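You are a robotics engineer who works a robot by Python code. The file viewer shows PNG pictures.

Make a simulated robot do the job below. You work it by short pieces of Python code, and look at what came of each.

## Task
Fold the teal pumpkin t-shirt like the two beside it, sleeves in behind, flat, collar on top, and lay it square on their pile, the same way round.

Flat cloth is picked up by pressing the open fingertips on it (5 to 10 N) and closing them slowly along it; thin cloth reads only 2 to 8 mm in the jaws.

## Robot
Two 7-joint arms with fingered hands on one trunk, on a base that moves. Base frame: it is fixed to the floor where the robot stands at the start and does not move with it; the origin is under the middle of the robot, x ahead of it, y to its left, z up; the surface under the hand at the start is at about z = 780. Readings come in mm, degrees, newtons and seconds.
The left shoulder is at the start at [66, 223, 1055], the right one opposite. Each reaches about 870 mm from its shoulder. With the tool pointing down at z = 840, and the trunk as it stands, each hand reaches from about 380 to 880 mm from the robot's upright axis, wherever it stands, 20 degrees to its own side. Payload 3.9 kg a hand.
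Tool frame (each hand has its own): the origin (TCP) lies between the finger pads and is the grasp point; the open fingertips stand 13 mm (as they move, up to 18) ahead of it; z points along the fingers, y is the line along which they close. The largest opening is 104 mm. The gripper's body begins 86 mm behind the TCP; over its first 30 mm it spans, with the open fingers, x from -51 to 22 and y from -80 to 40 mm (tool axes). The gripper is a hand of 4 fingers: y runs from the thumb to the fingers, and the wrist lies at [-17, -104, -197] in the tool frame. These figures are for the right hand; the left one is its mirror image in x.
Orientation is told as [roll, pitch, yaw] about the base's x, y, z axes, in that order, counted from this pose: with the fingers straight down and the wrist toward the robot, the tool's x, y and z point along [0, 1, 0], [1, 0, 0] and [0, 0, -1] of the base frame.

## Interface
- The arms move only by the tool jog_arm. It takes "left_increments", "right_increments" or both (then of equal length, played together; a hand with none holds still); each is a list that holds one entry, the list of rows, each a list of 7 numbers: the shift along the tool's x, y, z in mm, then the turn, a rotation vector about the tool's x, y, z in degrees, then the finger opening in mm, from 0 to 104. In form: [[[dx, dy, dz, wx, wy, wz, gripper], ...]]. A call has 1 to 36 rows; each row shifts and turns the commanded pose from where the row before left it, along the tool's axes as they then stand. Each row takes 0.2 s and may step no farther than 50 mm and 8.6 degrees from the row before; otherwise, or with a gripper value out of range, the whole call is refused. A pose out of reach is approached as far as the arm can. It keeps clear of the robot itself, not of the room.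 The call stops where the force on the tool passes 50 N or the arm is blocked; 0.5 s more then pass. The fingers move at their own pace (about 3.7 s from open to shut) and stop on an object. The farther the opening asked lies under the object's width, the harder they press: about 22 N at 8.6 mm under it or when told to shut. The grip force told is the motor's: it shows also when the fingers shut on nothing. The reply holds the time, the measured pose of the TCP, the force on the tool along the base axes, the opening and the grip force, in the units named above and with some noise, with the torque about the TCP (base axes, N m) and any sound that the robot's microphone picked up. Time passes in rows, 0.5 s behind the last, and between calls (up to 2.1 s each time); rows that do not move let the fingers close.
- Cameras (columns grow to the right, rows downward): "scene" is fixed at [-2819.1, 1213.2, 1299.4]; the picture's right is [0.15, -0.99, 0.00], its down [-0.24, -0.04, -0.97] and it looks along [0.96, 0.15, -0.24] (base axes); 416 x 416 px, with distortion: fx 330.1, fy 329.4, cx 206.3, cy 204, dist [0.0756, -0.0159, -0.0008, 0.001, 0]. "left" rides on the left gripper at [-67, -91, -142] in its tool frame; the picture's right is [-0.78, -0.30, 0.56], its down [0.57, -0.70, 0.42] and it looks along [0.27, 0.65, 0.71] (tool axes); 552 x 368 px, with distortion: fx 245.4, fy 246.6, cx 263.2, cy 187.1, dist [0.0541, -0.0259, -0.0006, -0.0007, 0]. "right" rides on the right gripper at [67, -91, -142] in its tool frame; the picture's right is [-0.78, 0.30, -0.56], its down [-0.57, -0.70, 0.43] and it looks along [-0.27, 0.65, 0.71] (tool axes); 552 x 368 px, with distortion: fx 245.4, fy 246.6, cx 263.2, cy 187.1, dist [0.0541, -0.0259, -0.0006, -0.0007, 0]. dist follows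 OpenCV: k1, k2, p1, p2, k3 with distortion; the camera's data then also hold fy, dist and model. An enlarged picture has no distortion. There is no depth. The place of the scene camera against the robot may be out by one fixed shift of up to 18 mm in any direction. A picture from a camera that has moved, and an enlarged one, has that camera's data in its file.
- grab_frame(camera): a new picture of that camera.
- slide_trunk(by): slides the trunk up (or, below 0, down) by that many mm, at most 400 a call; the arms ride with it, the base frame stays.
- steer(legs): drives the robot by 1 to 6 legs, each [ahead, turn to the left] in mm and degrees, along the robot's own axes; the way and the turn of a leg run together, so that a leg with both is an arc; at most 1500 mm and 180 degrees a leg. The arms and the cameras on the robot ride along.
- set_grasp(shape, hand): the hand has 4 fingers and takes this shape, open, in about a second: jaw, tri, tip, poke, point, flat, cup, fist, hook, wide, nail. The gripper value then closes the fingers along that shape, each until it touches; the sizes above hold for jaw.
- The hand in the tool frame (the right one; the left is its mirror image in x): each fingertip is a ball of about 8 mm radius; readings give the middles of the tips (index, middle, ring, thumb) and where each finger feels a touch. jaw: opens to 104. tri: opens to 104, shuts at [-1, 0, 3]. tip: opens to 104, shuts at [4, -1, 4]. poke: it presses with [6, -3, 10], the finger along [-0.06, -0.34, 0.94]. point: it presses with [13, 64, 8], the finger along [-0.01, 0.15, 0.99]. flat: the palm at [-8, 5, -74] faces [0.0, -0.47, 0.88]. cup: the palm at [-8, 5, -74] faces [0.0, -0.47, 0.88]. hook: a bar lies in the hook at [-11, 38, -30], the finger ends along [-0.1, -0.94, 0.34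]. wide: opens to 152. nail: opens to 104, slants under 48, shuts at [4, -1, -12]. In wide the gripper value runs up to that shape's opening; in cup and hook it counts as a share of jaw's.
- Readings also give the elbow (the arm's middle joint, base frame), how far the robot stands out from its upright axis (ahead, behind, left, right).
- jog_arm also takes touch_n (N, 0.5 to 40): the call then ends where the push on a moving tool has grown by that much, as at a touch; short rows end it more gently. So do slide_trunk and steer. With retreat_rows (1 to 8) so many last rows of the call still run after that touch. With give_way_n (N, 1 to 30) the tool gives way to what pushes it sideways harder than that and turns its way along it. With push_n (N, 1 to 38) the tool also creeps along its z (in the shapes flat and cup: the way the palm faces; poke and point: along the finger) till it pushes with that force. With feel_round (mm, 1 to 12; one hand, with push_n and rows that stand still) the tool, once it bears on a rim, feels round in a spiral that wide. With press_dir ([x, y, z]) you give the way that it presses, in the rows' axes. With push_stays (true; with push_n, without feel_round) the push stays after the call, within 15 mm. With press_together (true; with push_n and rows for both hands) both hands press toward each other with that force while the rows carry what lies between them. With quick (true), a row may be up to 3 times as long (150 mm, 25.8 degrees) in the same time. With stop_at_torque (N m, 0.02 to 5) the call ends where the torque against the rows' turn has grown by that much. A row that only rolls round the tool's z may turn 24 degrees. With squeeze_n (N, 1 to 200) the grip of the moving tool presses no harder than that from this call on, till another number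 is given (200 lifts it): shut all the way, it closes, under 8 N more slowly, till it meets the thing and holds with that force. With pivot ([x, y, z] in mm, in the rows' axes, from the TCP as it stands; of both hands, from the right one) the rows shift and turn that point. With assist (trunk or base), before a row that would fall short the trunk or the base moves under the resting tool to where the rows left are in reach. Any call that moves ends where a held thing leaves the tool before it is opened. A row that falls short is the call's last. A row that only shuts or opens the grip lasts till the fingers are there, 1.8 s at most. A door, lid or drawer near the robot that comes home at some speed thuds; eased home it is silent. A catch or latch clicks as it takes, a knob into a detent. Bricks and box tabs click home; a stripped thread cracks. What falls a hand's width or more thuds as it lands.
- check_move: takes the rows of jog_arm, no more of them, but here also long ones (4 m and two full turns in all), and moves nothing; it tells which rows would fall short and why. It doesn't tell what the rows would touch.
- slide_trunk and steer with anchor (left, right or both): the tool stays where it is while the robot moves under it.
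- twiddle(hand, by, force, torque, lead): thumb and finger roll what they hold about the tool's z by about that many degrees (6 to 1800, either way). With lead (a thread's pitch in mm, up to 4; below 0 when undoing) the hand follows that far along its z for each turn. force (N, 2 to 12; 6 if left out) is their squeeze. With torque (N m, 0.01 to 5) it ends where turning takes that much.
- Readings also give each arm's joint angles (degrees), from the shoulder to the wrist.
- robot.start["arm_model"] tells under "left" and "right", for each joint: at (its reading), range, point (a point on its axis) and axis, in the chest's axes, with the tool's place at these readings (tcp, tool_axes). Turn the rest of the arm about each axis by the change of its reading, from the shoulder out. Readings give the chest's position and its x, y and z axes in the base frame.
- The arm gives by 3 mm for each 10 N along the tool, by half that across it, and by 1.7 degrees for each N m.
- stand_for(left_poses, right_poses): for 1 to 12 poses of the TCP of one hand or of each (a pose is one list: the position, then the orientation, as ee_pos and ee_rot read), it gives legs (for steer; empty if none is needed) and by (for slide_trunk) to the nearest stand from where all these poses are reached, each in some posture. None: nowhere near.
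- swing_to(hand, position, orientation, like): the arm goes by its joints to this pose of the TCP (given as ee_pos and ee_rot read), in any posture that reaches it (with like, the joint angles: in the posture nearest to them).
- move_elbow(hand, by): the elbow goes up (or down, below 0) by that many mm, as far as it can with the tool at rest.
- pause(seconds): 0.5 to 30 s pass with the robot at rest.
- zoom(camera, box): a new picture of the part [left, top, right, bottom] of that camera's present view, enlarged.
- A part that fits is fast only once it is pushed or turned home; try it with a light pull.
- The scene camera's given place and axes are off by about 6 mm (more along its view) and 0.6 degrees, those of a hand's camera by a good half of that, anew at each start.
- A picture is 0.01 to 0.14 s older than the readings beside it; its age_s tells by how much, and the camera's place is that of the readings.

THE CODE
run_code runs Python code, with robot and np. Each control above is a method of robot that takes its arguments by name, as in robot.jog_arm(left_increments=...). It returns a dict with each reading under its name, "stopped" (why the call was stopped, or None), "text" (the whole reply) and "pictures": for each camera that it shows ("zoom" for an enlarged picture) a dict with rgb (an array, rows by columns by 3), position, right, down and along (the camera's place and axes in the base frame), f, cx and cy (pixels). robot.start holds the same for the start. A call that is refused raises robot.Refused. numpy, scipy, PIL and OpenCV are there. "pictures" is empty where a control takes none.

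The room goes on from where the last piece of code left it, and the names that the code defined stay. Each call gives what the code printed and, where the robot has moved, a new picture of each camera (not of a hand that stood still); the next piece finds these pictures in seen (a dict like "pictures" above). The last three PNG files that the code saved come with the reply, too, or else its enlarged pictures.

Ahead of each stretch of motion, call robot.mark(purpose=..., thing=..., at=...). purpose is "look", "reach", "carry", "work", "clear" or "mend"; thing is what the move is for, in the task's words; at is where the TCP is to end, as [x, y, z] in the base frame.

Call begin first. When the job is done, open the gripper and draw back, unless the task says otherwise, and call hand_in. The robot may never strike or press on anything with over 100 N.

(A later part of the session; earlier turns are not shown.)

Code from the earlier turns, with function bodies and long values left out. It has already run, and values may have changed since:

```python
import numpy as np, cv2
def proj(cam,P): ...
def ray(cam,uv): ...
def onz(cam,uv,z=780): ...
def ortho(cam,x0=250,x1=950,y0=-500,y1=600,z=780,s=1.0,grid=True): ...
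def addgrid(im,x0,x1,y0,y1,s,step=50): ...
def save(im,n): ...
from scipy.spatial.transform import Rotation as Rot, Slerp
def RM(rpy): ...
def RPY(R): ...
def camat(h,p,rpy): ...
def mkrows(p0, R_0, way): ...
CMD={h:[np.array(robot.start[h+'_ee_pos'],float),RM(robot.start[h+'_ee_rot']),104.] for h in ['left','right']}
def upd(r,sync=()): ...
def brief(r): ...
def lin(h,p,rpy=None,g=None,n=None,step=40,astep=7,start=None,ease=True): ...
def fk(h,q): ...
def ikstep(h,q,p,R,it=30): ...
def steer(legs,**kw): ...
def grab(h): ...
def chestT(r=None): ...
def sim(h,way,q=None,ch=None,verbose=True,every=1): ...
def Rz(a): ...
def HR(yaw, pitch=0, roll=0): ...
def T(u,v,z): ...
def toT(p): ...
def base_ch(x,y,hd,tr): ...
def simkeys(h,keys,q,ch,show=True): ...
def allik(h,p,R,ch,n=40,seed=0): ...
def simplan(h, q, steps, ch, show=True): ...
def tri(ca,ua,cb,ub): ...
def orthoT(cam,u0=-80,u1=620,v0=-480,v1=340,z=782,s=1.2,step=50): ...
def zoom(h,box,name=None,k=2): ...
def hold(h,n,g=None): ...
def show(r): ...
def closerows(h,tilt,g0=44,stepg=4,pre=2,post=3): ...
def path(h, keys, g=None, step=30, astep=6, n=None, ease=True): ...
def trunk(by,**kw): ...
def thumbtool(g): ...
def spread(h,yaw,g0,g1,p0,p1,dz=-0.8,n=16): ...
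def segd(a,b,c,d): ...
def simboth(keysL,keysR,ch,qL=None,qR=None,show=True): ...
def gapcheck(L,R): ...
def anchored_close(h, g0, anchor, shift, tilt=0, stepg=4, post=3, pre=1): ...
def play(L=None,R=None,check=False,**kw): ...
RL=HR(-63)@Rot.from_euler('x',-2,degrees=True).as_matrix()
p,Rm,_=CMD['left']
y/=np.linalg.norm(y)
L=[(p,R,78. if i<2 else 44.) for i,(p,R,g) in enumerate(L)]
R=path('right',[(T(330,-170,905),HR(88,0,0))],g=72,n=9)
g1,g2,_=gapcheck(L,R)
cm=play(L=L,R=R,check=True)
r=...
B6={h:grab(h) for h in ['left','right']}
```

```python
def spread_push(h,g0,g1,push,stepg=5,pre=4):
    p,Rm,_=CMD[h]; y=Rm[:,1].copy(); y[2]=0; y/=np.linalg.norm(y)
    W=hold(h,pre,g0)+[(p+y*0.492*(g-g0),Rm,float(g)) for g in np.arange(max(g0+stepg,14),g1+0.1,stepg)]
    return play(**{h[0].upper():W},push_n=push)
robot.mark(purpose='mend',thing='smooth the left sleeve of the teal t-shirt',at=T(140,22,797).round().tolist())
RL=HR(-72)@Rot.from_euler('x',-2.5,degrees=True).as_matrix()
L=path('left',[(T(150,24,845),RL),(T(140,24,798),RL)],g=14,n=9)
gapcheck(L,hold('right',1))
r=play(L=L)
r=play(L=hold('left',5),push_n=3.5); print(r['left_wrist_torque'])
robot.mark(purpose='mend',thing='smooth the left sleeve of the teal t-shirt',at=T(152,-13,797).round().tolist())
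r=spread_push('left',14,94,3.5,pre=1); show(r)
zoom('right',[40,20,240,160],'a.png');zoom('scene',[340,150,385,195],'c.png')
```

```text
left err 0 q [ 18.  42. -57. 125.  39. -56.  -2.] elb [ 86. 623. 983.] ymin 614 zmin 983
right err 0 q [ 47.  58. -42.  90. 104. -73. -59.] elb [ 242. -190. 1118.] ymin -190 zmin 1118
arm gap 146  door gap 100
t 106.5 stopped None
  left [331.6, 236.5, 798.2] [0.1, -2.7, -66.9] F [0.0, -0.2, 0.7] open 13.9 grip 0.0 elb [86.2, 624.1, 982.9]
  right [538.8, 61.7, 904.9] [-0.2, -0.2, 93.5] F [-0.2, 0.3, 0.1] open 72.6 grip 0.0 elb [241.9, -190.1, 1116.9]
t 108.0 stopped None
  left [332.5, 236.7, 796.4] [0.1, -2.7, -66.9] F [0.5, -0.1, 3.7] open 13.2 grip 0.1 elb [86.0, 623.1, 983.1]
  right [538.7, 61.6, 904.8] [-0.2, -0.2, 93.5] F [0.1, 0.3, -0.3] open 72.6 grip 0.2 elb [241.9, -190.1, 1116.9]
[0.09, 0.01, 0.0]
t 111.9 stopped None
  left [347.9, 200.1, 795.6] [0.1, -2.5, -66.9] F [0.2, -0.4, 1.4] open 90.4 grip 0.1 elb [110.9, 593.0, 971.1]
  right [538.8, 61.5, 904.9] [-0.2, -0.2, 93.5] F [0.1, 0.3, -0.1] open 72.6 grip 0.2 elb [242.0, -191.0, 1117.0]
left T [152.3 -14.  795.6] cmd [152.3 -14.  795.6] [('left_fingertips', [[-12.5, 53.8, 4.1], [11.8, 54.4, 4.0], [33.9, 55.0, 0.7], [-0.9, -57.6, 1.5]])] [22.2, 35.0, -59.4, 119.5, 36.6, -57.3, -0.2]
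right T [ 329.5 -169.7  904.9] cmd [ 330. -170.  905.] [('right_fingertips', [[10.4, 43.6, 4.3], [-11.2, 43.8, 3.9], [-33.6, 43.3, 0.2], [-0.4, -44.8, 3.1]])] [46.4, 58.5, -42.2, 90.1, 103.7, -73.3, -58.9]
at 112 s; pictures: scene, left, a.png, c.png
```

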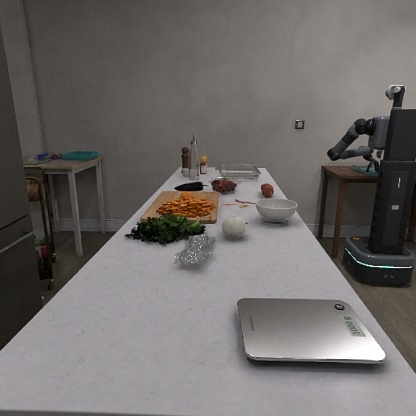

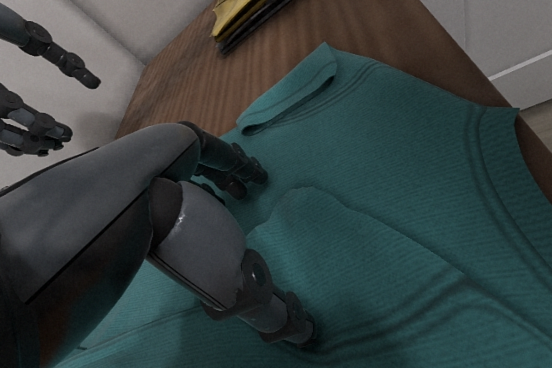

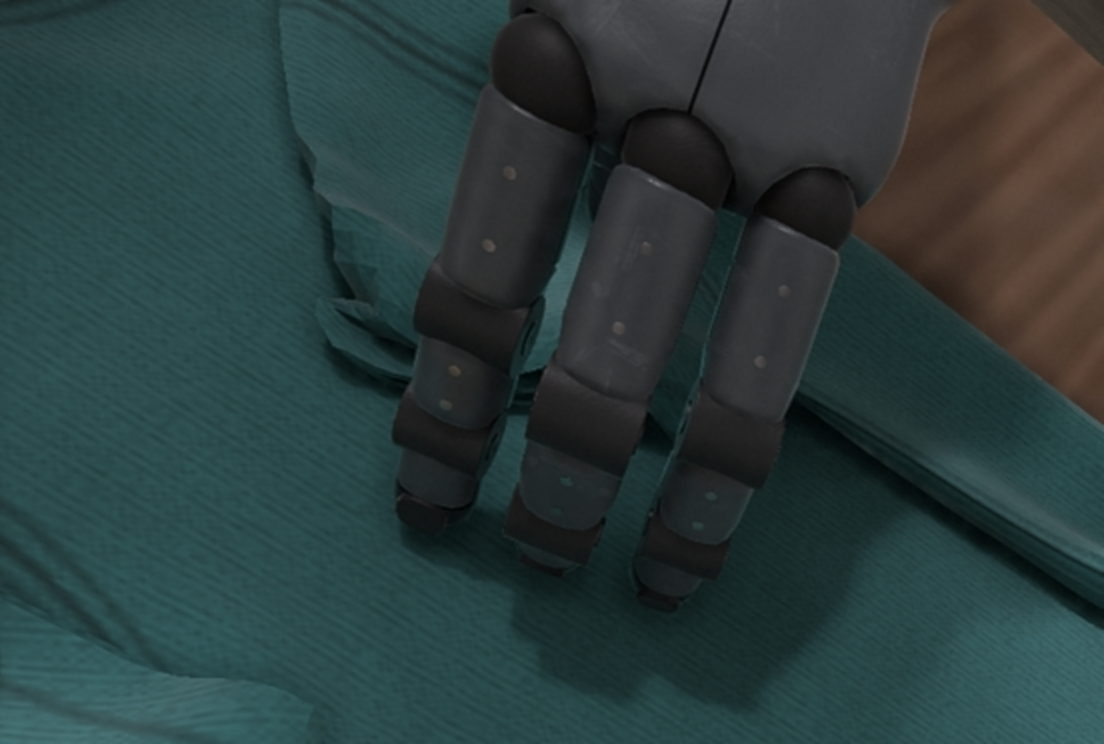

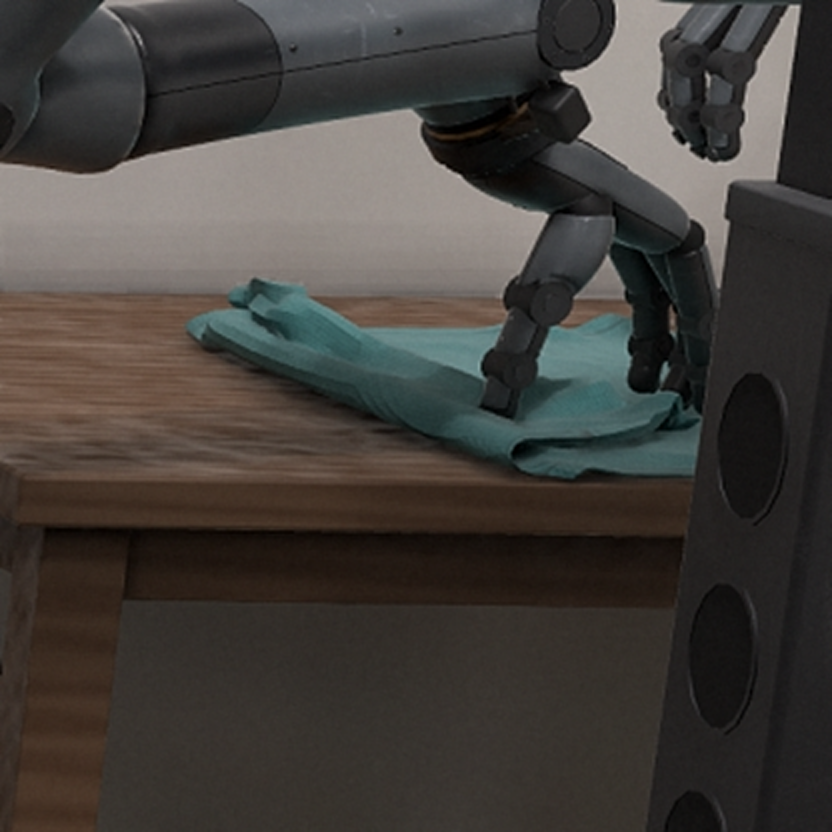

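```python
robot.mark(purpose='mend',thing='smooth the left side edge of the teal t-shirt at the hem',at=T(350,80,865).round().tolist())
L=path('left',[(T(175,0,838),HR(-70)),(T(350,80,868),HR(-55))],g=0,n=11)
L=[(p,R,94. if i<2 else 14.) for i,(p,R,g) in enumerate(L)]
g1,g2,_=gapcheck(L,hold('right',1))
r=play(L=L)
B7={h:grab(h) for h in ['left','right']}
Zl=zoom('left',[200,150,420,368],'a.png');Zr=zoom('right',[60,40,320,220],'c.png')
save(np.hstack([orthoT(B7['left'],240,480,-40,140,800,3,20),orthoT(B7['right'],240,480,-40,140,800,3,20)]),'b.png')
```

```text
left err 0 q [ 39.  36. -43.  98.  55. -63.  -3.] elb [ 187.  592. 1026.] ymin 592 zmin 976
right err 0 q [ 47.  58. -42.  90. 104. -73. -59.] elb [ 242. -190. 1117.] ymin -190 zmin 1117
arm gap 142  door gap 101
t 114.7 stopped None
  left [535.7, 313.5, 866.9] [-0.2, -0.1, -49.8] F [-0.2, 0.0, 0.3] open 13.5 grip 0.0 elb [185.9, 594.0, 1026.0]
  right [539.3, 61.7, 904.7] [-0.1, -0.2, 93.5] F [0.2, 0.1, -0.3] open 72.6 grip 0.0 elb [242.0, -191.0, 1117.0]
at 115 s; pictures: scene, left, a.png, c.png, b.png
```

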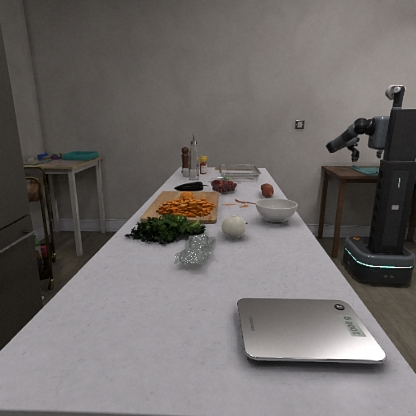

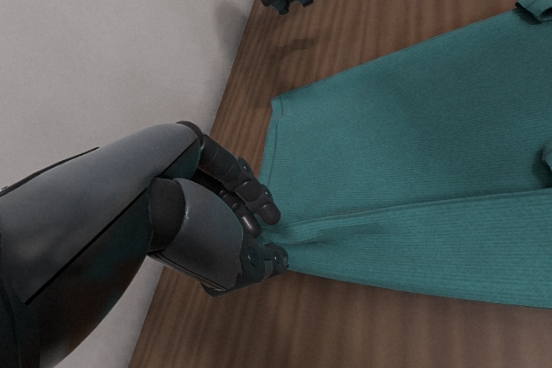

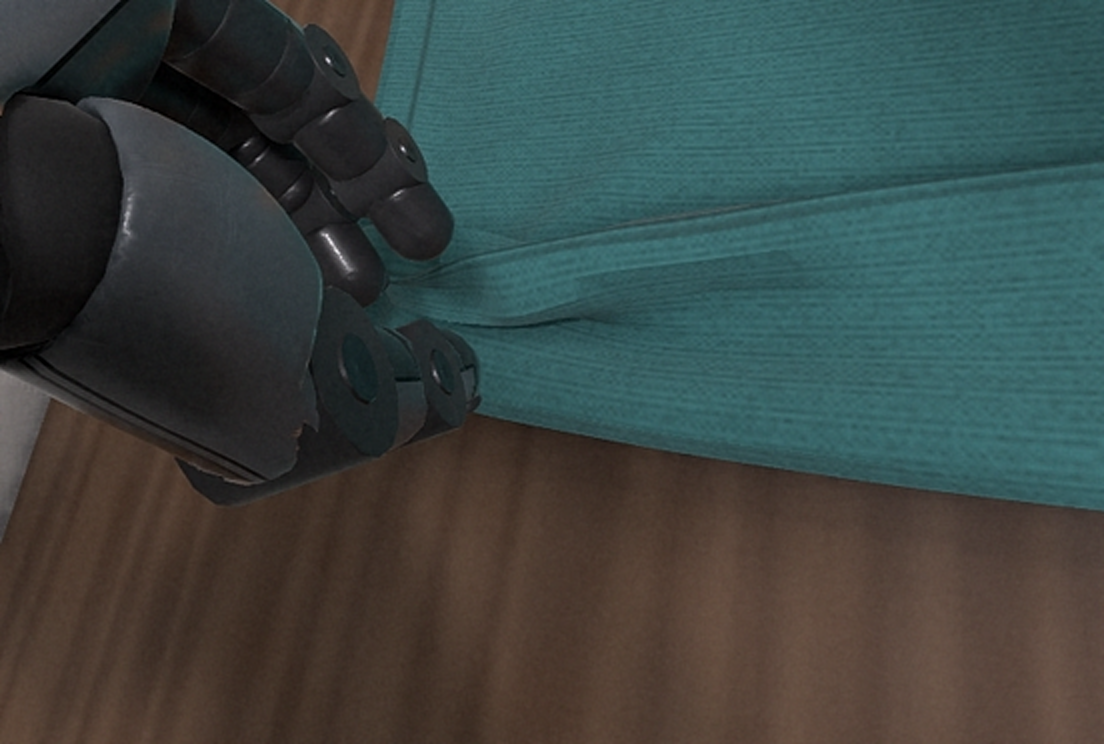

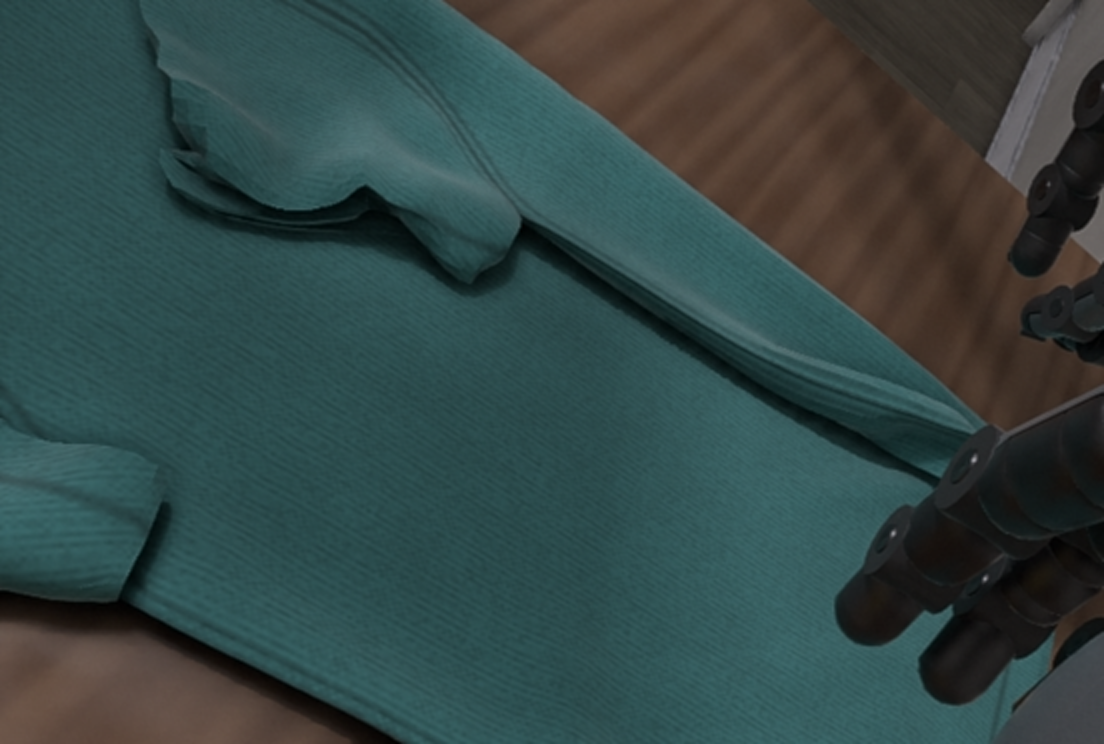

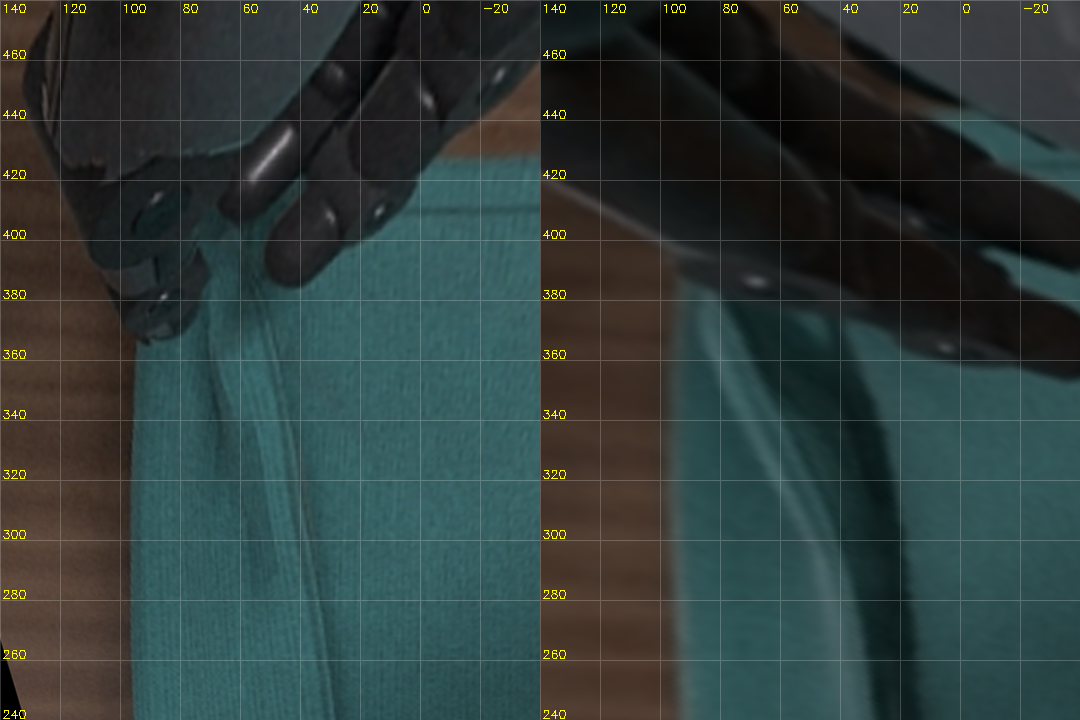

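```python
RL=HR(-36)@Rot.from_euler('x',-4,degrees=True).as_matrix()
robot.mark(purpose='mend',thing='smooth the left side edge of the teal t-shirt at the hem',at=T(385,52,797).round().tolist())
L=path('left',[(T(345,84,822),RL),(T(346,80,799),RL)],g=5,n=7)
gapcheck(L,hold('right',1))
r=play(L=L)
r=play(L=hold('left',5),push_n=3.5); print(r['left_wrist_torque'])
r=spread_push('left',5,104,3.5,pre=1); show(r)
zoom('left',[180,100,420,368],'a.png');zoom('scene',[340,150,385,195],'c.png')
```

```text
left err 0 q [ 28.  31. -46.  97.  29. -54.  19.] elb [145. 575. 980.] ymin 575 zmin 980
right err 0 q [ 47.  59. -42.  90. 104. -73. -59.] elb [ 242. -190. 1118.] ymin -190 zmin 1118
arm gap 173  door gap 100
t 116.4 stopped None
  left [531.4, 313.0, 798.2] [-0.1, -4.3, -30.5] F [0.1, 0.2, 0.8] open 4.0 grip 0.0 elb [142.2, 575.0, 978.0]
  right [539.1, 61.9, 904.8] [-0.2, -0.2, 93.5] F [0.5, 0.3, -0.2] open 72.6 grip 0.2 elb [242.1, -190.1, 1117.1]
t 118.0 stopped None
  left [531.8, 312.9, 796.0] [-0.1, -4.3, -30.5] F [-0.3, 0.3, 2.5] open 5.3 grip 0.1 elb [142.2, 575.0, 978.0]
  right [538.8, 61.9, 905.0] [-0.2, -0.2, 93.5] F [0.4, 0.1, -0.1] open 72.6 grip 0.1 elb [242.1, -190.1, 1117.1]
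[0.03, 0.02, 0.02]
t 122.5 stopped None
  left [574.7, 287.1, 792.3] [0.0, -4.3, -30.6] F [-0.5, -0.1, 0.8] open 95.0 grip 0.0 elb [179.1, 540.0, 987.0]
  right [539.1, 61.9, 904.9] [-0.2, -0.2, 93.5] F [0.4, 0.2, -0.3] open 72.6 grip 0.1 elb [242.1, -190.1, 1117.1]
left T [386.1  51.7 792.3] cmd [386.1  51.7 792.3] [('left_fingertips', [[-12.0, 58.6, 2.5], [11.0, 63.2, 3.4], [35.1, 59.9, 0.0], [-1.1, -61.4, 0.3]])] [34.7, 24.1, -47.0, 84.3, 30.3, -50.7, 17.1]
right T [ 329.9 -169.3  904.9] cmd [ 330. -170.  905.] [('right_fingertips', [[10.4, 43.6, 4.3], [-11.2, 43.8, 3.9], [-33.6, 43.3, 0.2], [-0.4, -44.8, 3.1]])] [46.4, 58.5, -42.2, 90.1, 103.7, -73.3, -58.9]
at 123 s; pictures: scene, left, a.png, c.png
```

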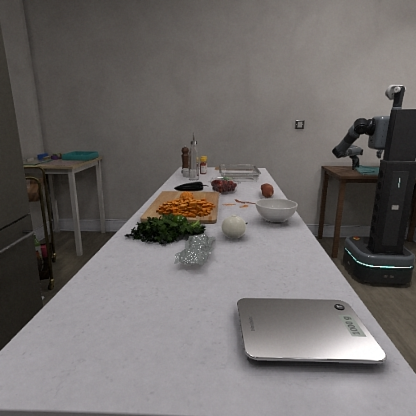

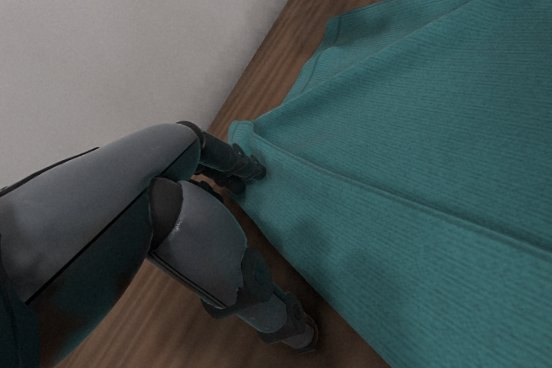

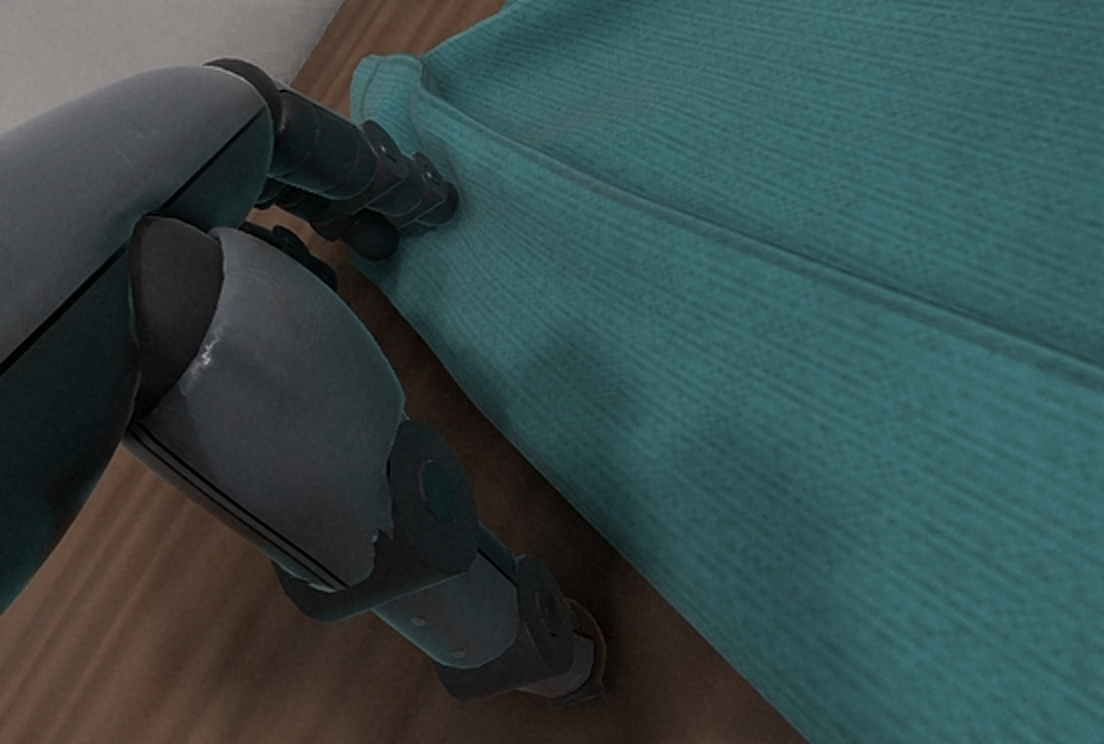

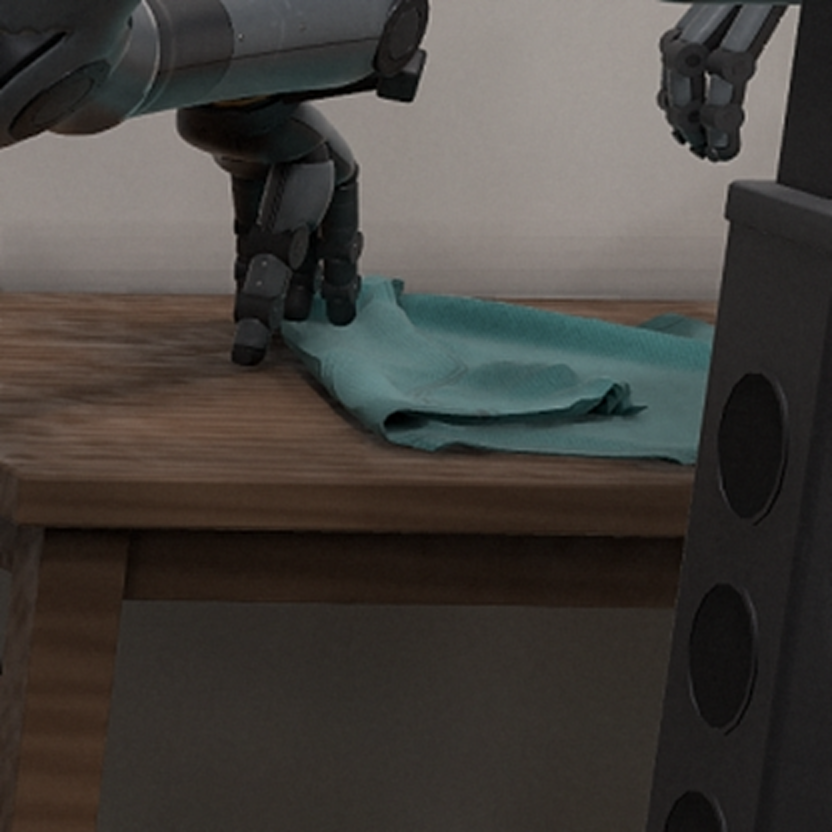

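```python
B8={h:grab(h) for h in ['left','right']}
save(np.hstack([orthoT(B8['left'],-20,560,-280,280,786,1.1),orthoT(B8['right'],-20,560,-280,280,786,1.1)]),'b.png')
save(cv2.resize(B8['right']['rgb'],None,fx=2,fy=2,interpolation=cv2.INTER_CUBIC),'a.png')
save(cv2.resize(B8['left']['rgb'],None,fx=2,fy=2,interpolation=cv2.INTER_CUBIC),'c.png')
```

```text
at 123 s; pictures: b.png, a.png, c.png
```

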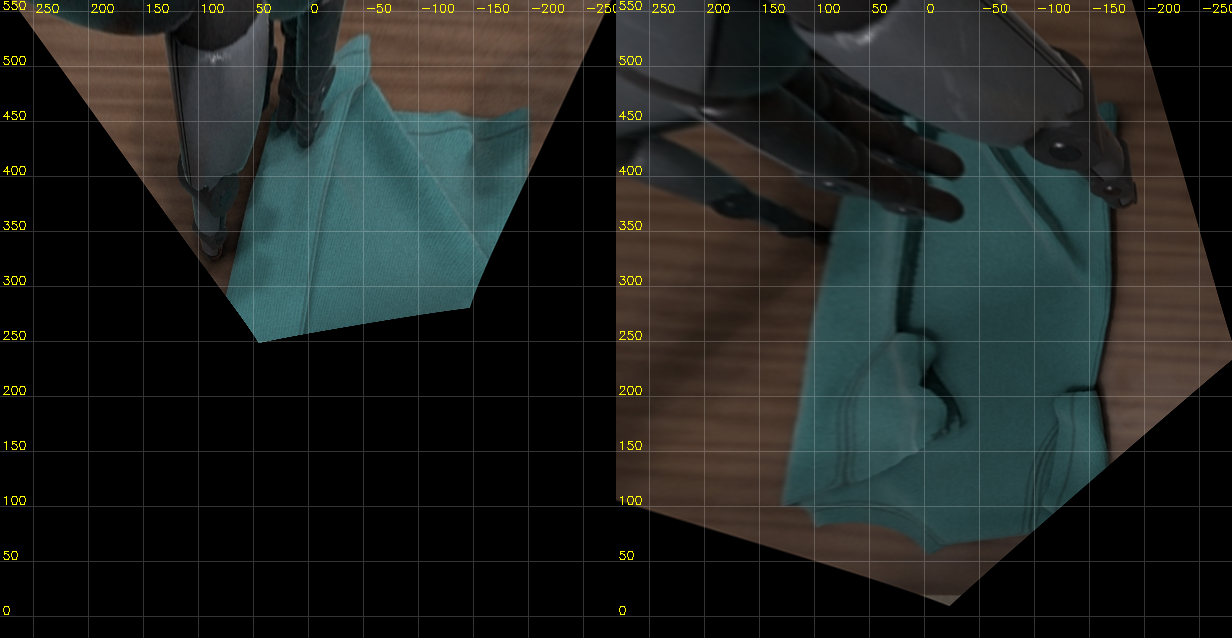

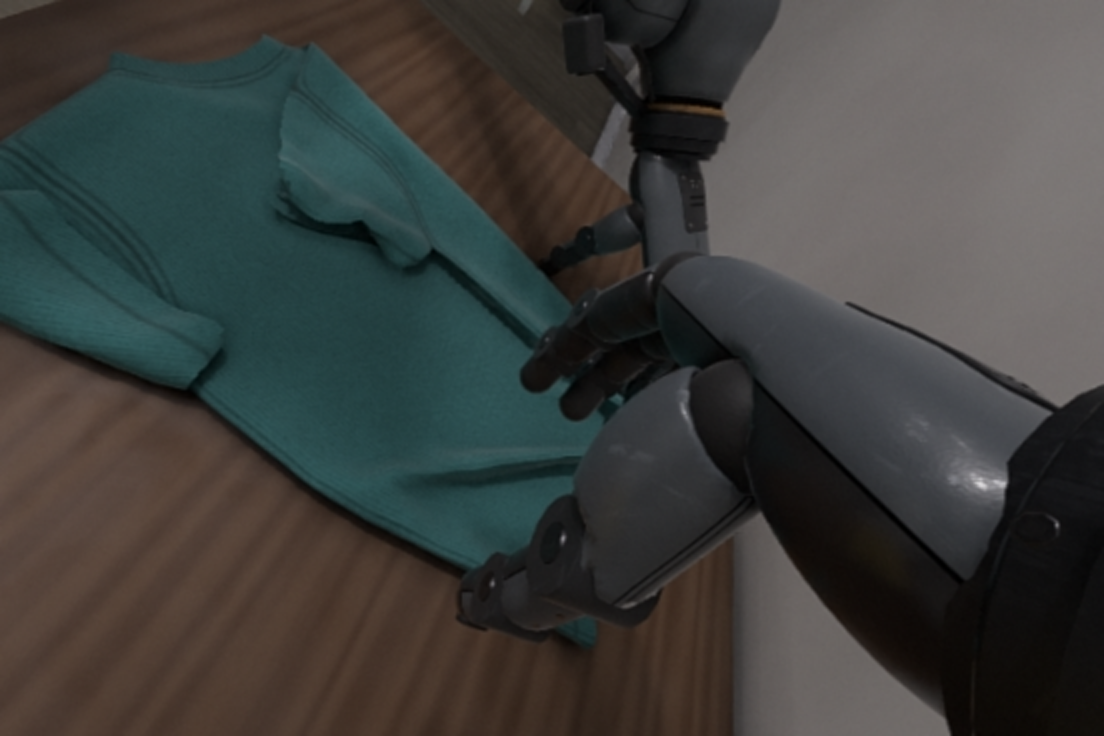

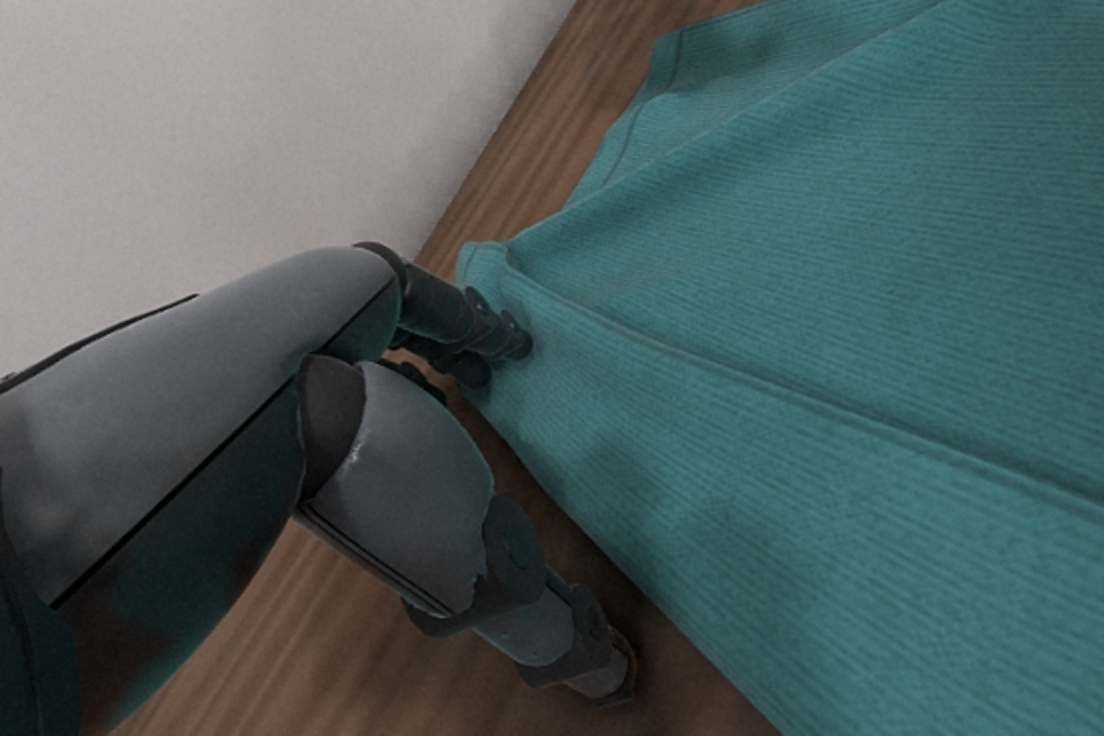

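```python
robot.mark(purpose='mend',thing='pull the wrinkle out of the teal t-shirt',at=T(443,-196,797).round().tolist())
p,Rm,g=CMD['left']; f=p+Rm@[0,60,3]; R2=Rm@Rot.from_euler('x',5,degrees=True).as_matrix()
L=lin('left',f-R2@[0,60,3],R2,g=104,n=3)
RR=HR(40)
R=path('right',[(T(425,-152,840),HR(48)),(T(432,-150,801),RR)],g=8,n=14)
g1,g2,_=gapcheck(L,R); cm=play(L=L,R=R,check=True)
if g1>0 and g2>20 and 'every row is in reach' in cm['text']:
    r=play(L=L,R=R)
    r=play(L=hold('left',6),R=hold('right',6),push_n=4); print(r['left_wrist_torque'],r['right_wrist_torque'])
    show(r)
B9={h:grab(h) for h in ['left','right']}
save(np.hstack([orthoT(B9['left'],200,560,-280,150,786,1.4),orthoT(B9['right'],200,560,-280,150,786,1.4)]),'b.png')
```

```text
left err 0 q [ 38.  23. -47.  82.  34. -56.  17.] elb [195. 533. 997.] ymin 533 zmin 990
right err 0 q [ 47.  45. -54.  75.  71. -44.  -9.] elb [ 263. -136. 1072.] ymin -188 zmin 1072
arm gap 118  door gap 103
every row is in reach
left fingertips at the last pose, as now bent (base frame): [[619.0, 247.0, 793.0], [633.0, 266.0, 792.0], [644.0, 287.0, 796.0], [523.0, 318.0, 797.0]]
right fingertips at the last pose, as now bent (base frame): [[662.0, 130.0, 798.0], [678.0, 115.0, 798.0], [694.0, 99.0, 802.0], [608.0, 59.0, 798.0]]
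t 126.4 stopped None
  left [574.9, 287.2, 797.3] [0.0, 0.7, -30.4] F [0.0, 0.1, 1.2] open 104.0 grip 0.1 elb [195.0, 533.0, 996.1]
  right [639.4, 91.5, 801.1] [0.1, -0.4, 45.6] F [0.6, -0.2, 0.0] open 9.2 grip 0.1 elb [262.1, -134.8, 1070.0]
t 128.1 stopped None
  left [574.0, 287.3, 795.5] [0.1, 0.5, -30.4] F [0.1, 0.3, 2.9] open 103.6 grip 0.0 elb [193.8, 533.0, 995.1]
  right [639.5, 92.0, 796.9] [-0.1, -0.6, 45.7] F [-0.1, -0.4, 4.7] open 7.3 grip 0.1 elb [262.0, -133.1, 1067.9]
[-0.04, -0.18, 0.05] [0.08, -0.05, -0.01]
left T [385.4  51.9 795.5] cmd [385.4  51.9 795.5] [('left_fingertips', [[-12.0, 58.6, 2.5], [10.5, 60.2, 3.7], [35.1, 59.9, 0.0], [-0.7, -60.6, 1.5]])] [37.9, 23.2, -47.4, 82.2, 33.3, -56.1, 16.7]
right T [ 432.6 -148.6  796.9] cmd [ 432.6 -148.6  796.9] [('right_fingertips', [[9.1, 10.5, 3.8], [-11.6, 10.7, 4.2], [-30.1, 11.4, 0.1], [-0.6, -12.7, 3.5]])] [46.4, 43.9, -53.9, 74.3, 70.9, -43.2, -10.6]
at 128 s; pictures: scene, right, left, b.png
```

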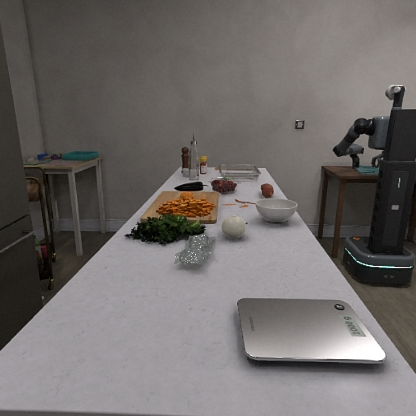

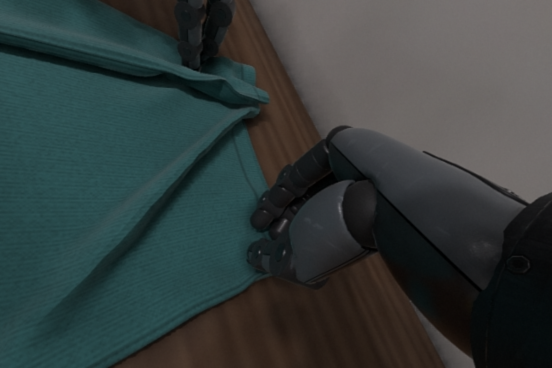

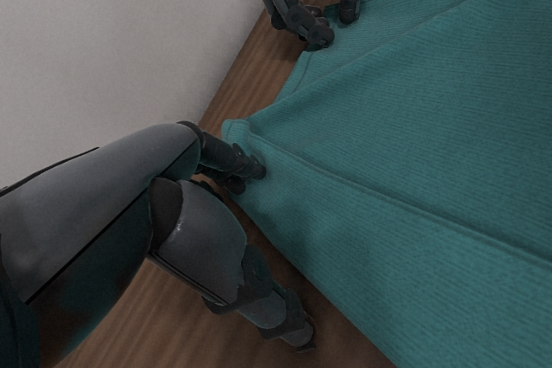

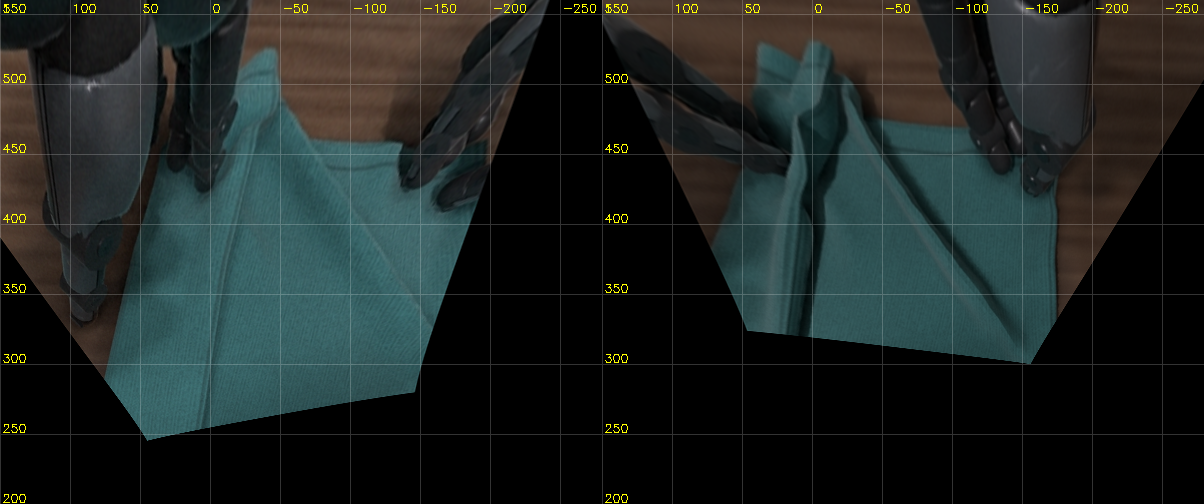

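```python
z0=CMD['right'][0][2]
R=lin('right',T(432,-184,z0),HR(30),g=8,n=9)
r=play(L=hold('left',9),R=R,push_n=4); show(r)
B9={h:grab(h) for h in ['left','right']}
save(np.hstack([orthoT(B9['left'],200,560,-280,150,786,1.4),orthoT(B9['right'],200,560,-280,150,786,1.4)]),'b.png')
zoom('right',[60,0,330,330],'a.png')
```

```text
t 130.4 stopped None
  left [574.1, 287.0, 795.6] [0.1, 0.3, -30.4] F [0.3, 0.2, 3.9] open 104.0 grip 0.0 elb [193.0, 533.0, 995.0]
  right [642.3, 56.9, 796.7] [-0.2, 0.0, 34.9] F [-0.5, 1.6, 3.9] open 8.2 grip 0.1 elb [249.1, -150.1, 1066.1]
left T [385.5  51.6 795.6] cmd [385.5  51.6 795.6] [('left_fingertips', [[-12.0, 58.6, 2.5], [11.3, 60.6, 4.9], [35.1, 59.9, 0.0], [-0.7, -60.6, 1.5]])] [37.9, 23.2, -47.4, 82.3, 33.2, -55.9, 16.7]
right T [ 432.2 -183.8  796.7] cmd [ 432.2 -183.8  796.7] [('right_fingertips', [[9.1, 10.5, 3.8], [-10.5, 11.9, 3.4], [-30.1, 11.4, 0.1], [-0.6, -12.7, 3.5]])] [43.2, 46.9, -52.9, 77.2, 61.6, -42.5, 3.9]
at 131 s; pictures: scene, right, b.png, a.png
```

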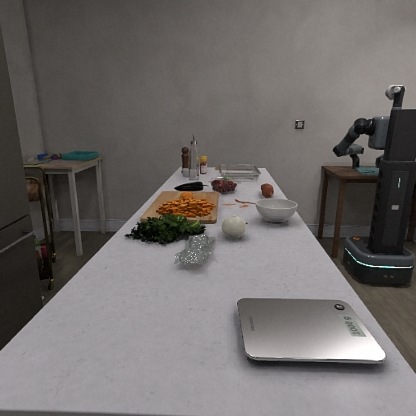

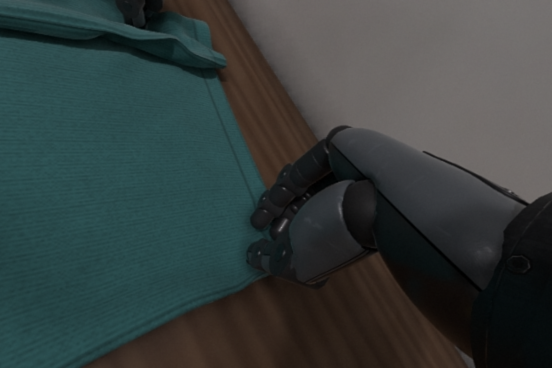

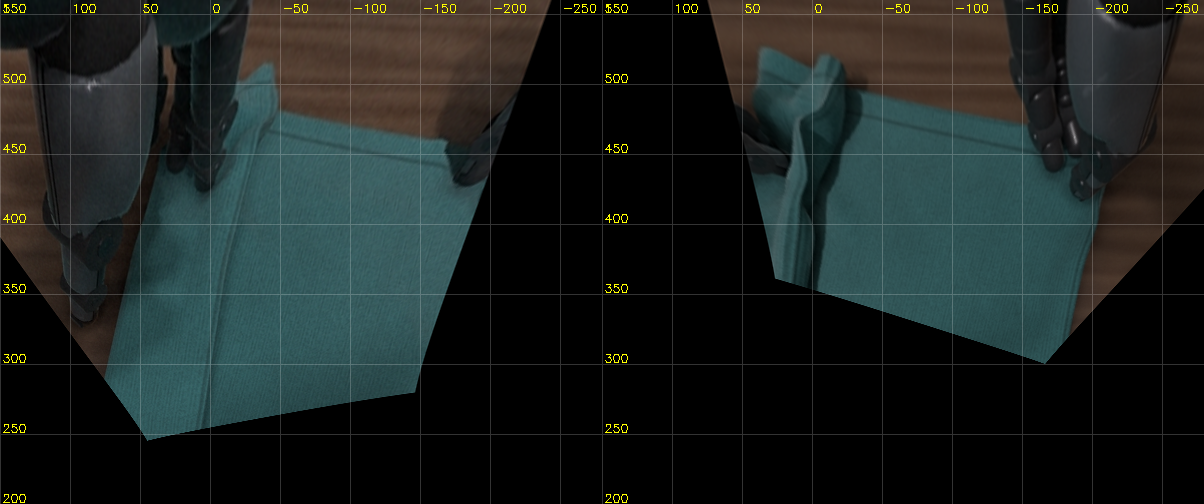

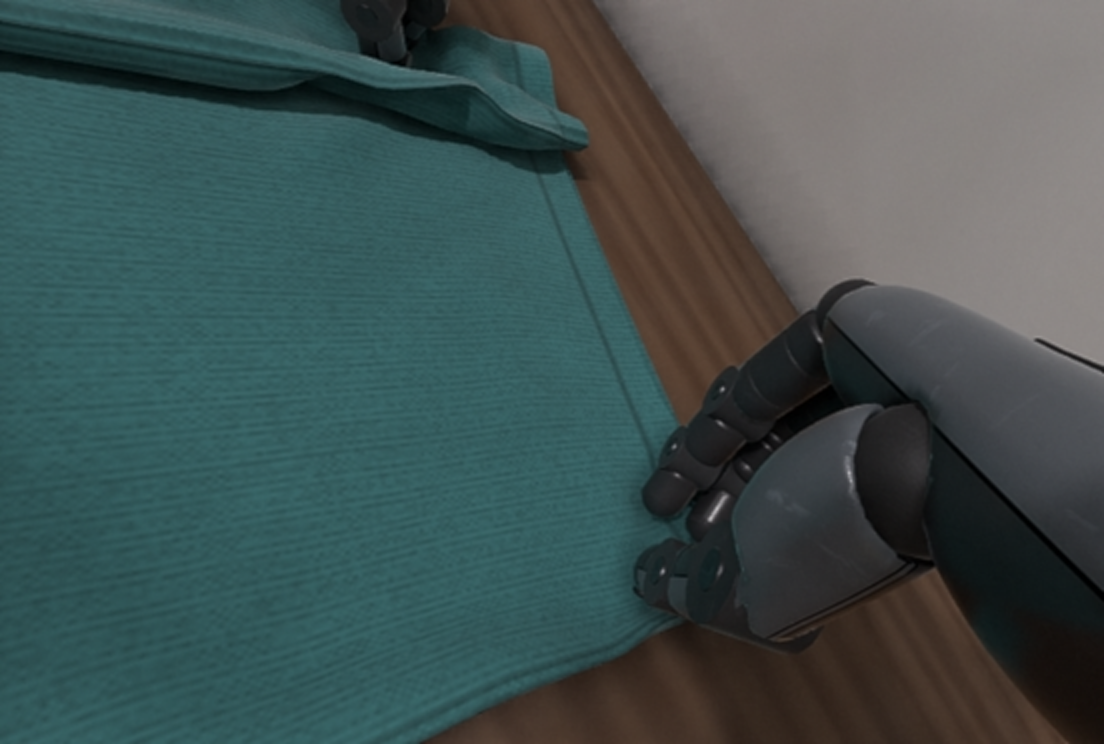

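```python
SA=-12.5; SO=np.array([62.,40.])   # shirt frame in table coordinates (collar line, middle)
def S(s,w,z):
    a=np.radians(SA); return T(SO[0]+s*np.cos(a)-w*np.sin(a),SO[1]+s*np.sin(a)+w*np.cos(a),z)
def SR(yaw,pitch=0,roll=0): return Rz(SA)@HR(yaw,pitch,roll)
def toS(p):
    t=toT(p); a=np.radians(SA); d=t[...,:2]-SO
    return np.stack([d[...,0]*np.cos(a)+d[...,1]*np.sin(a),-d[...,0]*np.sin(a)+d[...,1]*np.cos(a),t[...,2]],-1)
def arc(ch,d,a):
    c,A=ch; ar=np.radians(a); loc=np.array([d*np.sinc(ar/np.pi),d*(1-np.cos(ar))/ar if a else 0,0]); return c+A@loc,A@Rz(a)
ch=chestT()
for d,a,dz in ((60,-12,0),(60,-12,-30),(40,-14,-30)):
    c2=arc(ch,d,a); c2=(c2[0]+[0,0,dz],c2[1]); print('---',d,a,dz,toT(c2[0]).round())
    KR=[(S(92,-175,865),SR(92)),(S(92,-175,800),SR(97)),(S(100,-140,850),SR(88)),(S(105,-70,860),SR(80)),(S(113,20,815),SR(65))]
    KL=[(S(400,-135,865),SR(-78,-6)),(S(400,-135,796),SR(-78,-6)),(S(400,-110,815),SR(-80,-5,-12)),(S(400,-90,826),SR(-80,-6,-25)),(S(400,-62,815),SR(-79,-7,-44))]
    simboth(KL,KR,c2)
```

```text
--- 60 -12 0 [-193.   35. 1195.]
l [ 423. -178.  865.] err 0 [ 57.  18. -50.  70.  68. -59. -33.] elb [ 368.  415. 1063.] zmin 998 ymin 415
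r [ 114. -151.  865.] err 0 [ 26.  80. -51. 144.  83. -48. -32.] elb [  97. -296. 1146.] zmin 1067 ymin -296
   gap 95
l [ 423. -178.  796.] err 0 [ 54.  13. -52.  60.  69. -52. -40.] elb [ 357.  397. 1046.] zmin 1046 ymin 397
r [ 114. -151.  800.] err 0 [ 24.  72. -58. 135.  79. -48. -41.] elb [ 105. -284. 1106.] zmin 1106 ymin -296
   gap 169
l [ 429. -154.  815.] err 0 [ 49.  19. -43.  64.  81. -53. -52.] elb [ 350.  433. 1034.] zmin 1034 ymin 399
r [ 129. -118.  850.] err 0 [ 26.  71. -55. 141.  70. -50. -21.] elb [ 115. -281. 1104.] zmin 1104 ymin -284
   gap 169
l [ 433. -134.  826.] err 0 [ 43.  20. -34.  65.  93. -54. -66.] elb [ 334.  454. 1016.] zmin 1016 ymin 434
r [149. -51. 860.] err 0 [ 29.  56. -60. 139.  51. -57.  -0.] elb [ 151. -242. 1049.] zmin 1049 ymin -280
   gap 155
l [ 439. -107.  815.] err 0 [ 41.  16. -18.  48. 111. -64. -90.] elb [ 325.  442. 1004.] zmin 1003 ymin 442
r [177.  35. 815.] err 0 [ 26.  33. -69. 125.  24. -63.  20.] elb [ 169. -156.  974.] zmin 974 ymin -239
   gap 88
--- 60 -12 -30 [-193.   35. 1165.]
l [ 423. -178.  865.] err 0 [ 58.  19. -48.  73.  68. -62. -30.] elb [ 373.  419. 1041.] zmin 969 ymin 419
r [ 114. -151.  865.] err 20 [ 26.  82. -45. 144.  88. -50. -31.] elb [  93. -299. 1129.] zmin 1038 ymin -299
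   gap 95
l [ 423. -178.  796.] err 0 [ 55.  15. -51.  65.  68. -55. -36.] elb [ 361.  406. 1021.] zmin 1021 ymin 406
r [ 114. -151.  800.] err 0 [ 24.  74. -53. 138.  82. -50. -40.] elb [ 101. -289. 1088.] zmin 1088 ymin -298
   gap 167
l [ 429. -154.  815.] err 0 [ 50.  20. -42.  69.  80. -56. -48.] elb [ 353.  441. 1009.] zmin 1009 ymin 408
r [ 129. -118.  850.] err 0 [ 27.  72. -51. 144.  74. -52. -19.] elb [ 115. -285. 1085.] zmin 1085 ymin -289
   gap 169
l [ 433. -134.  826.] err 0 [ 43.  22. -33.  70.  91. -55. -60.] elb [336. 463. 989.] zmin 989 ymin 443
r [149. -51. 860.] err 0 [ 31.  57. -57. 142.  55. -60.   2.] elb [ 159. -246. 1031.] zmin 1031 ymin -284
   gap 155
l [ 439. -107.  815.] err 0 [ 38.  18. -18.  58. 109. -62. -83.] elb [318. 457. 969.] zmin 969 ymin 457
r [177.  35. 815.] err 0 [ 30.  35. -69. 128.  27. -66.  23.] elb [ 185. -162.  957.] zmin 957 ymin -243
   gap 89
--- 40 -14 -30 [-213.   36. 1165.]
l [ 423. -178.  865.] err 0 [ 59.  20. -47.  69.  70. -62. -33.] elb [ 363.  409. 1047.] zmin 969 ymin 409
r [ 114. -151.  865.] err 0 [ 32.  76. -48. 141.  89. -54. -32.] elb [  84. -294. 1110.] zmin 1038 ymin -294
   gap 98
l [ 423. -178.  796.] err 0 [ 56.  16. -49.  60.  70. -55. -39.] elb [ 352.  394. 1028.] zmin 1028 ymin 394
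r [ 114. -151.  800.] err 0 [ 29.  69. -55. 133.  84. -53. -41.] elb [  91. -283. 1075.] zmin 1075 ymin -294
   gap 169
l [ 429. -154.  815.] err 0 [ 51.  21. -40.  64.  82. -56. -51.] elb [ 345.  429. 1016.] zmin 1016 ymin 397
r [ 129. -118.  850.] err 0 [ 33.  68. -53. 139.  76. -54. -21.] elb [ 106. -279. 1076.] zmin 1076 ymin -283
   gap 169
l [ 433. -134.  826.] err 0 [ 45.  23. -31.  66.  93. -56. -63.] elb [330. 451. 997.] zmin 997 ymin 431
r [149. -51. 860.] err 0 [ 37.  54. -59. 137.  58. -60.  -0.] elb [ 149. -241. 1033.] zmin 1033 ymin -277
   gap 154
l [ 439. -107.  815.] err 0 [ 41.  19. -16.  51. 110. -64. -85.] elb [317. 444. 981.] zmin 981 ymin 444
r [177.  35. 815.] err 0 [ 35.  33. -69. 124.  31. -64.  22.] elb [ 175. -159.  966.] zmin 966 ymin -237
   gap 83
at 131 s; pictures: none, as the robot has not moved
```

```python
def elbow_shift(h,q,dz):
    q=np.array(q,float); p,R,pts,_=fk(h,q); zt=pts[3][2]+dz
    for _ in range(400):
        pc,Rc,pts,axs=fk(h,q)
        if abs(pts[3][2]-zt)<1.5: break
        J=np.vstack([np.cross(axs,(pc-pts)/1000).T,axs.T*0.3]); n=np.linalg.svd(J)[2][-1]
        g=(fk(h,q+n*0.1)[2][3][2]-pts[3][2])/0.1
        if abs(g)<0.2: break
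        q,_=ikstep(h,q+n*np.sign(g*(zt-pts[3][2]))*0.5,p,R)
    return q
ch=chestT()
qL1,qR1=simboth([(T(385,52,860),HR(-40))],[(T(425,-180,860),HR(35))],ch,show=False)
for dz in (-70,-110):
    qR2=elbow_shift('right',qR1,dz); print('=====',dz,qR2.round(),(fk('right',qR2)[2][3]@ch[1].T+ch[0]).round())
    c2=arc(ch,50,-12)
    simboth(KL,KR,c2,qL1,qR2)
```

```text
===== -70 [ 35.  37. -26.  83.  54. -63. -10.] [ 232. -126. 1024.]
l [ 423. -178.  865.] err 0 [ 58.  16. -48.  66.  69. -59. -35.] elb [ 359.  406. 1066.] zmin 1016 ymin 406
r [ 114. -151.  865.] err 0 [  3.  54. -26. 140.  73. -75. -37.] elb [  41. -242. 1017.] zmin 1007 ymin -242
   gap 95
l [ 423. -178.  796.] err 0 [ 56.  11. -50.  55.  70. -53. -43.] elb [ 348.  385. 1051.] zmin 1051 ymin 385
r [ 114. -151.  800.] err 0 [  3.  51. -33. 131.  70. -71. -48.] elb [  40. -232. 1004.] zmin 1004 ymin -242
   gap 169
l [ 429. -154.  815.] err 0 [ 51.  17. -41.  60.  82. -54. -55.] elb [ 343.  421. 1038.] zmin 1038 ymin 388
r [ 129. -118.  850.] err 0 [  6.  48. -33. 138.  63. -74. -31.] elb [  57. -222.  994.] zmin 994 ymin -231
   gap 169
l [ 433. -134.  826.] err 0 [ 45.  19. -32.  61.  93. -55. -68.] elb [ 329.  443. 1021.] zmin 1021 ymin 423
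r [149. -51. 860.] err 0 [ 12.  38. -44. 136.  47. -75. -14.] elb [  92. -180.  964.] zmin 964 ymin -220
   gap 152
l [ 439. -107.  815.] err 0 [ 44.  14. -16.  42. 110. -66. -92.] elb [ 327.  430. 1017.] zmin 1012 ymin 430
r [177.  35. 815.] err 0 [ 13.  21. -57. 122.  21. -71.   4.] elb [ 104. -102.  928.] zmin 928 ymin -176
   gap 85
===== -110 [ 33.  20.  -7.  80.  38. -75. -21.] [225. -58. 984.]
l [ 423. -178.  865.] err 0 [ 58.  16. -48.  66.  69. -59. -35.] elb [ 359.  406. 1066.] zmin 1016 ymin 406
r [ 114. -151.  865.] err 0 [ -5.  26. -17. 138.  58. -99. -47.] elb [  14. -130.  930.] zmin 928 ymin -130
   gap 95
l [ 423. -178.  796.] err 0 [ 56.  11. -50.  55.  70. -53. -43.] elb [ 348.  385. 1051.] zmin 1051 ymin 385
r [ 114. -151.  800.] err 0 [ -7.  26. -21. 130.  57. -93. -58.] elb [   4. -131.  931.] zmin 930 ymin -131
   gap 169
l [ 429. -154.  815.] err 0 [ 51.  17. -41.  60.  82. -54. -55.] elb [ 343.  421. 1038.] zmin 1038 ymin 388
r [ 129. -118.  850.] err 0 [ -4.  22. -24. 136.  50. -95. -42.] elb [  22. -113.  922.] zmin 922 ymin -130
   gap 169
l [ 433. -134.  826.] err 0 [ 45.  19. -32.  61.  93. -55. -68.] elb [ 329.  443. 1021.] zmin 1021 ymin 423
r [149. -51. 860.] err 0 [ -0.  16. -35. 134.  36. -91. -29.] elb [ 45. -79. 913.] zmin 913 ymin -111
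   gap 152
l [ 439. -107.  815.] err 0 [ 44.  14. -16.  42. 110. -66. -92.] elb [ 327.  430. 1017.] zmin 1012 ymin 430
r [177.  35. 815.] err 0 [ -1.   6. -49. 120.  13. -79. -13.] elb [ 46. -24. 905.] zmin 905 ymin -77
   gap 85
at 131 s; pictures: none, as the robot has not moved
```

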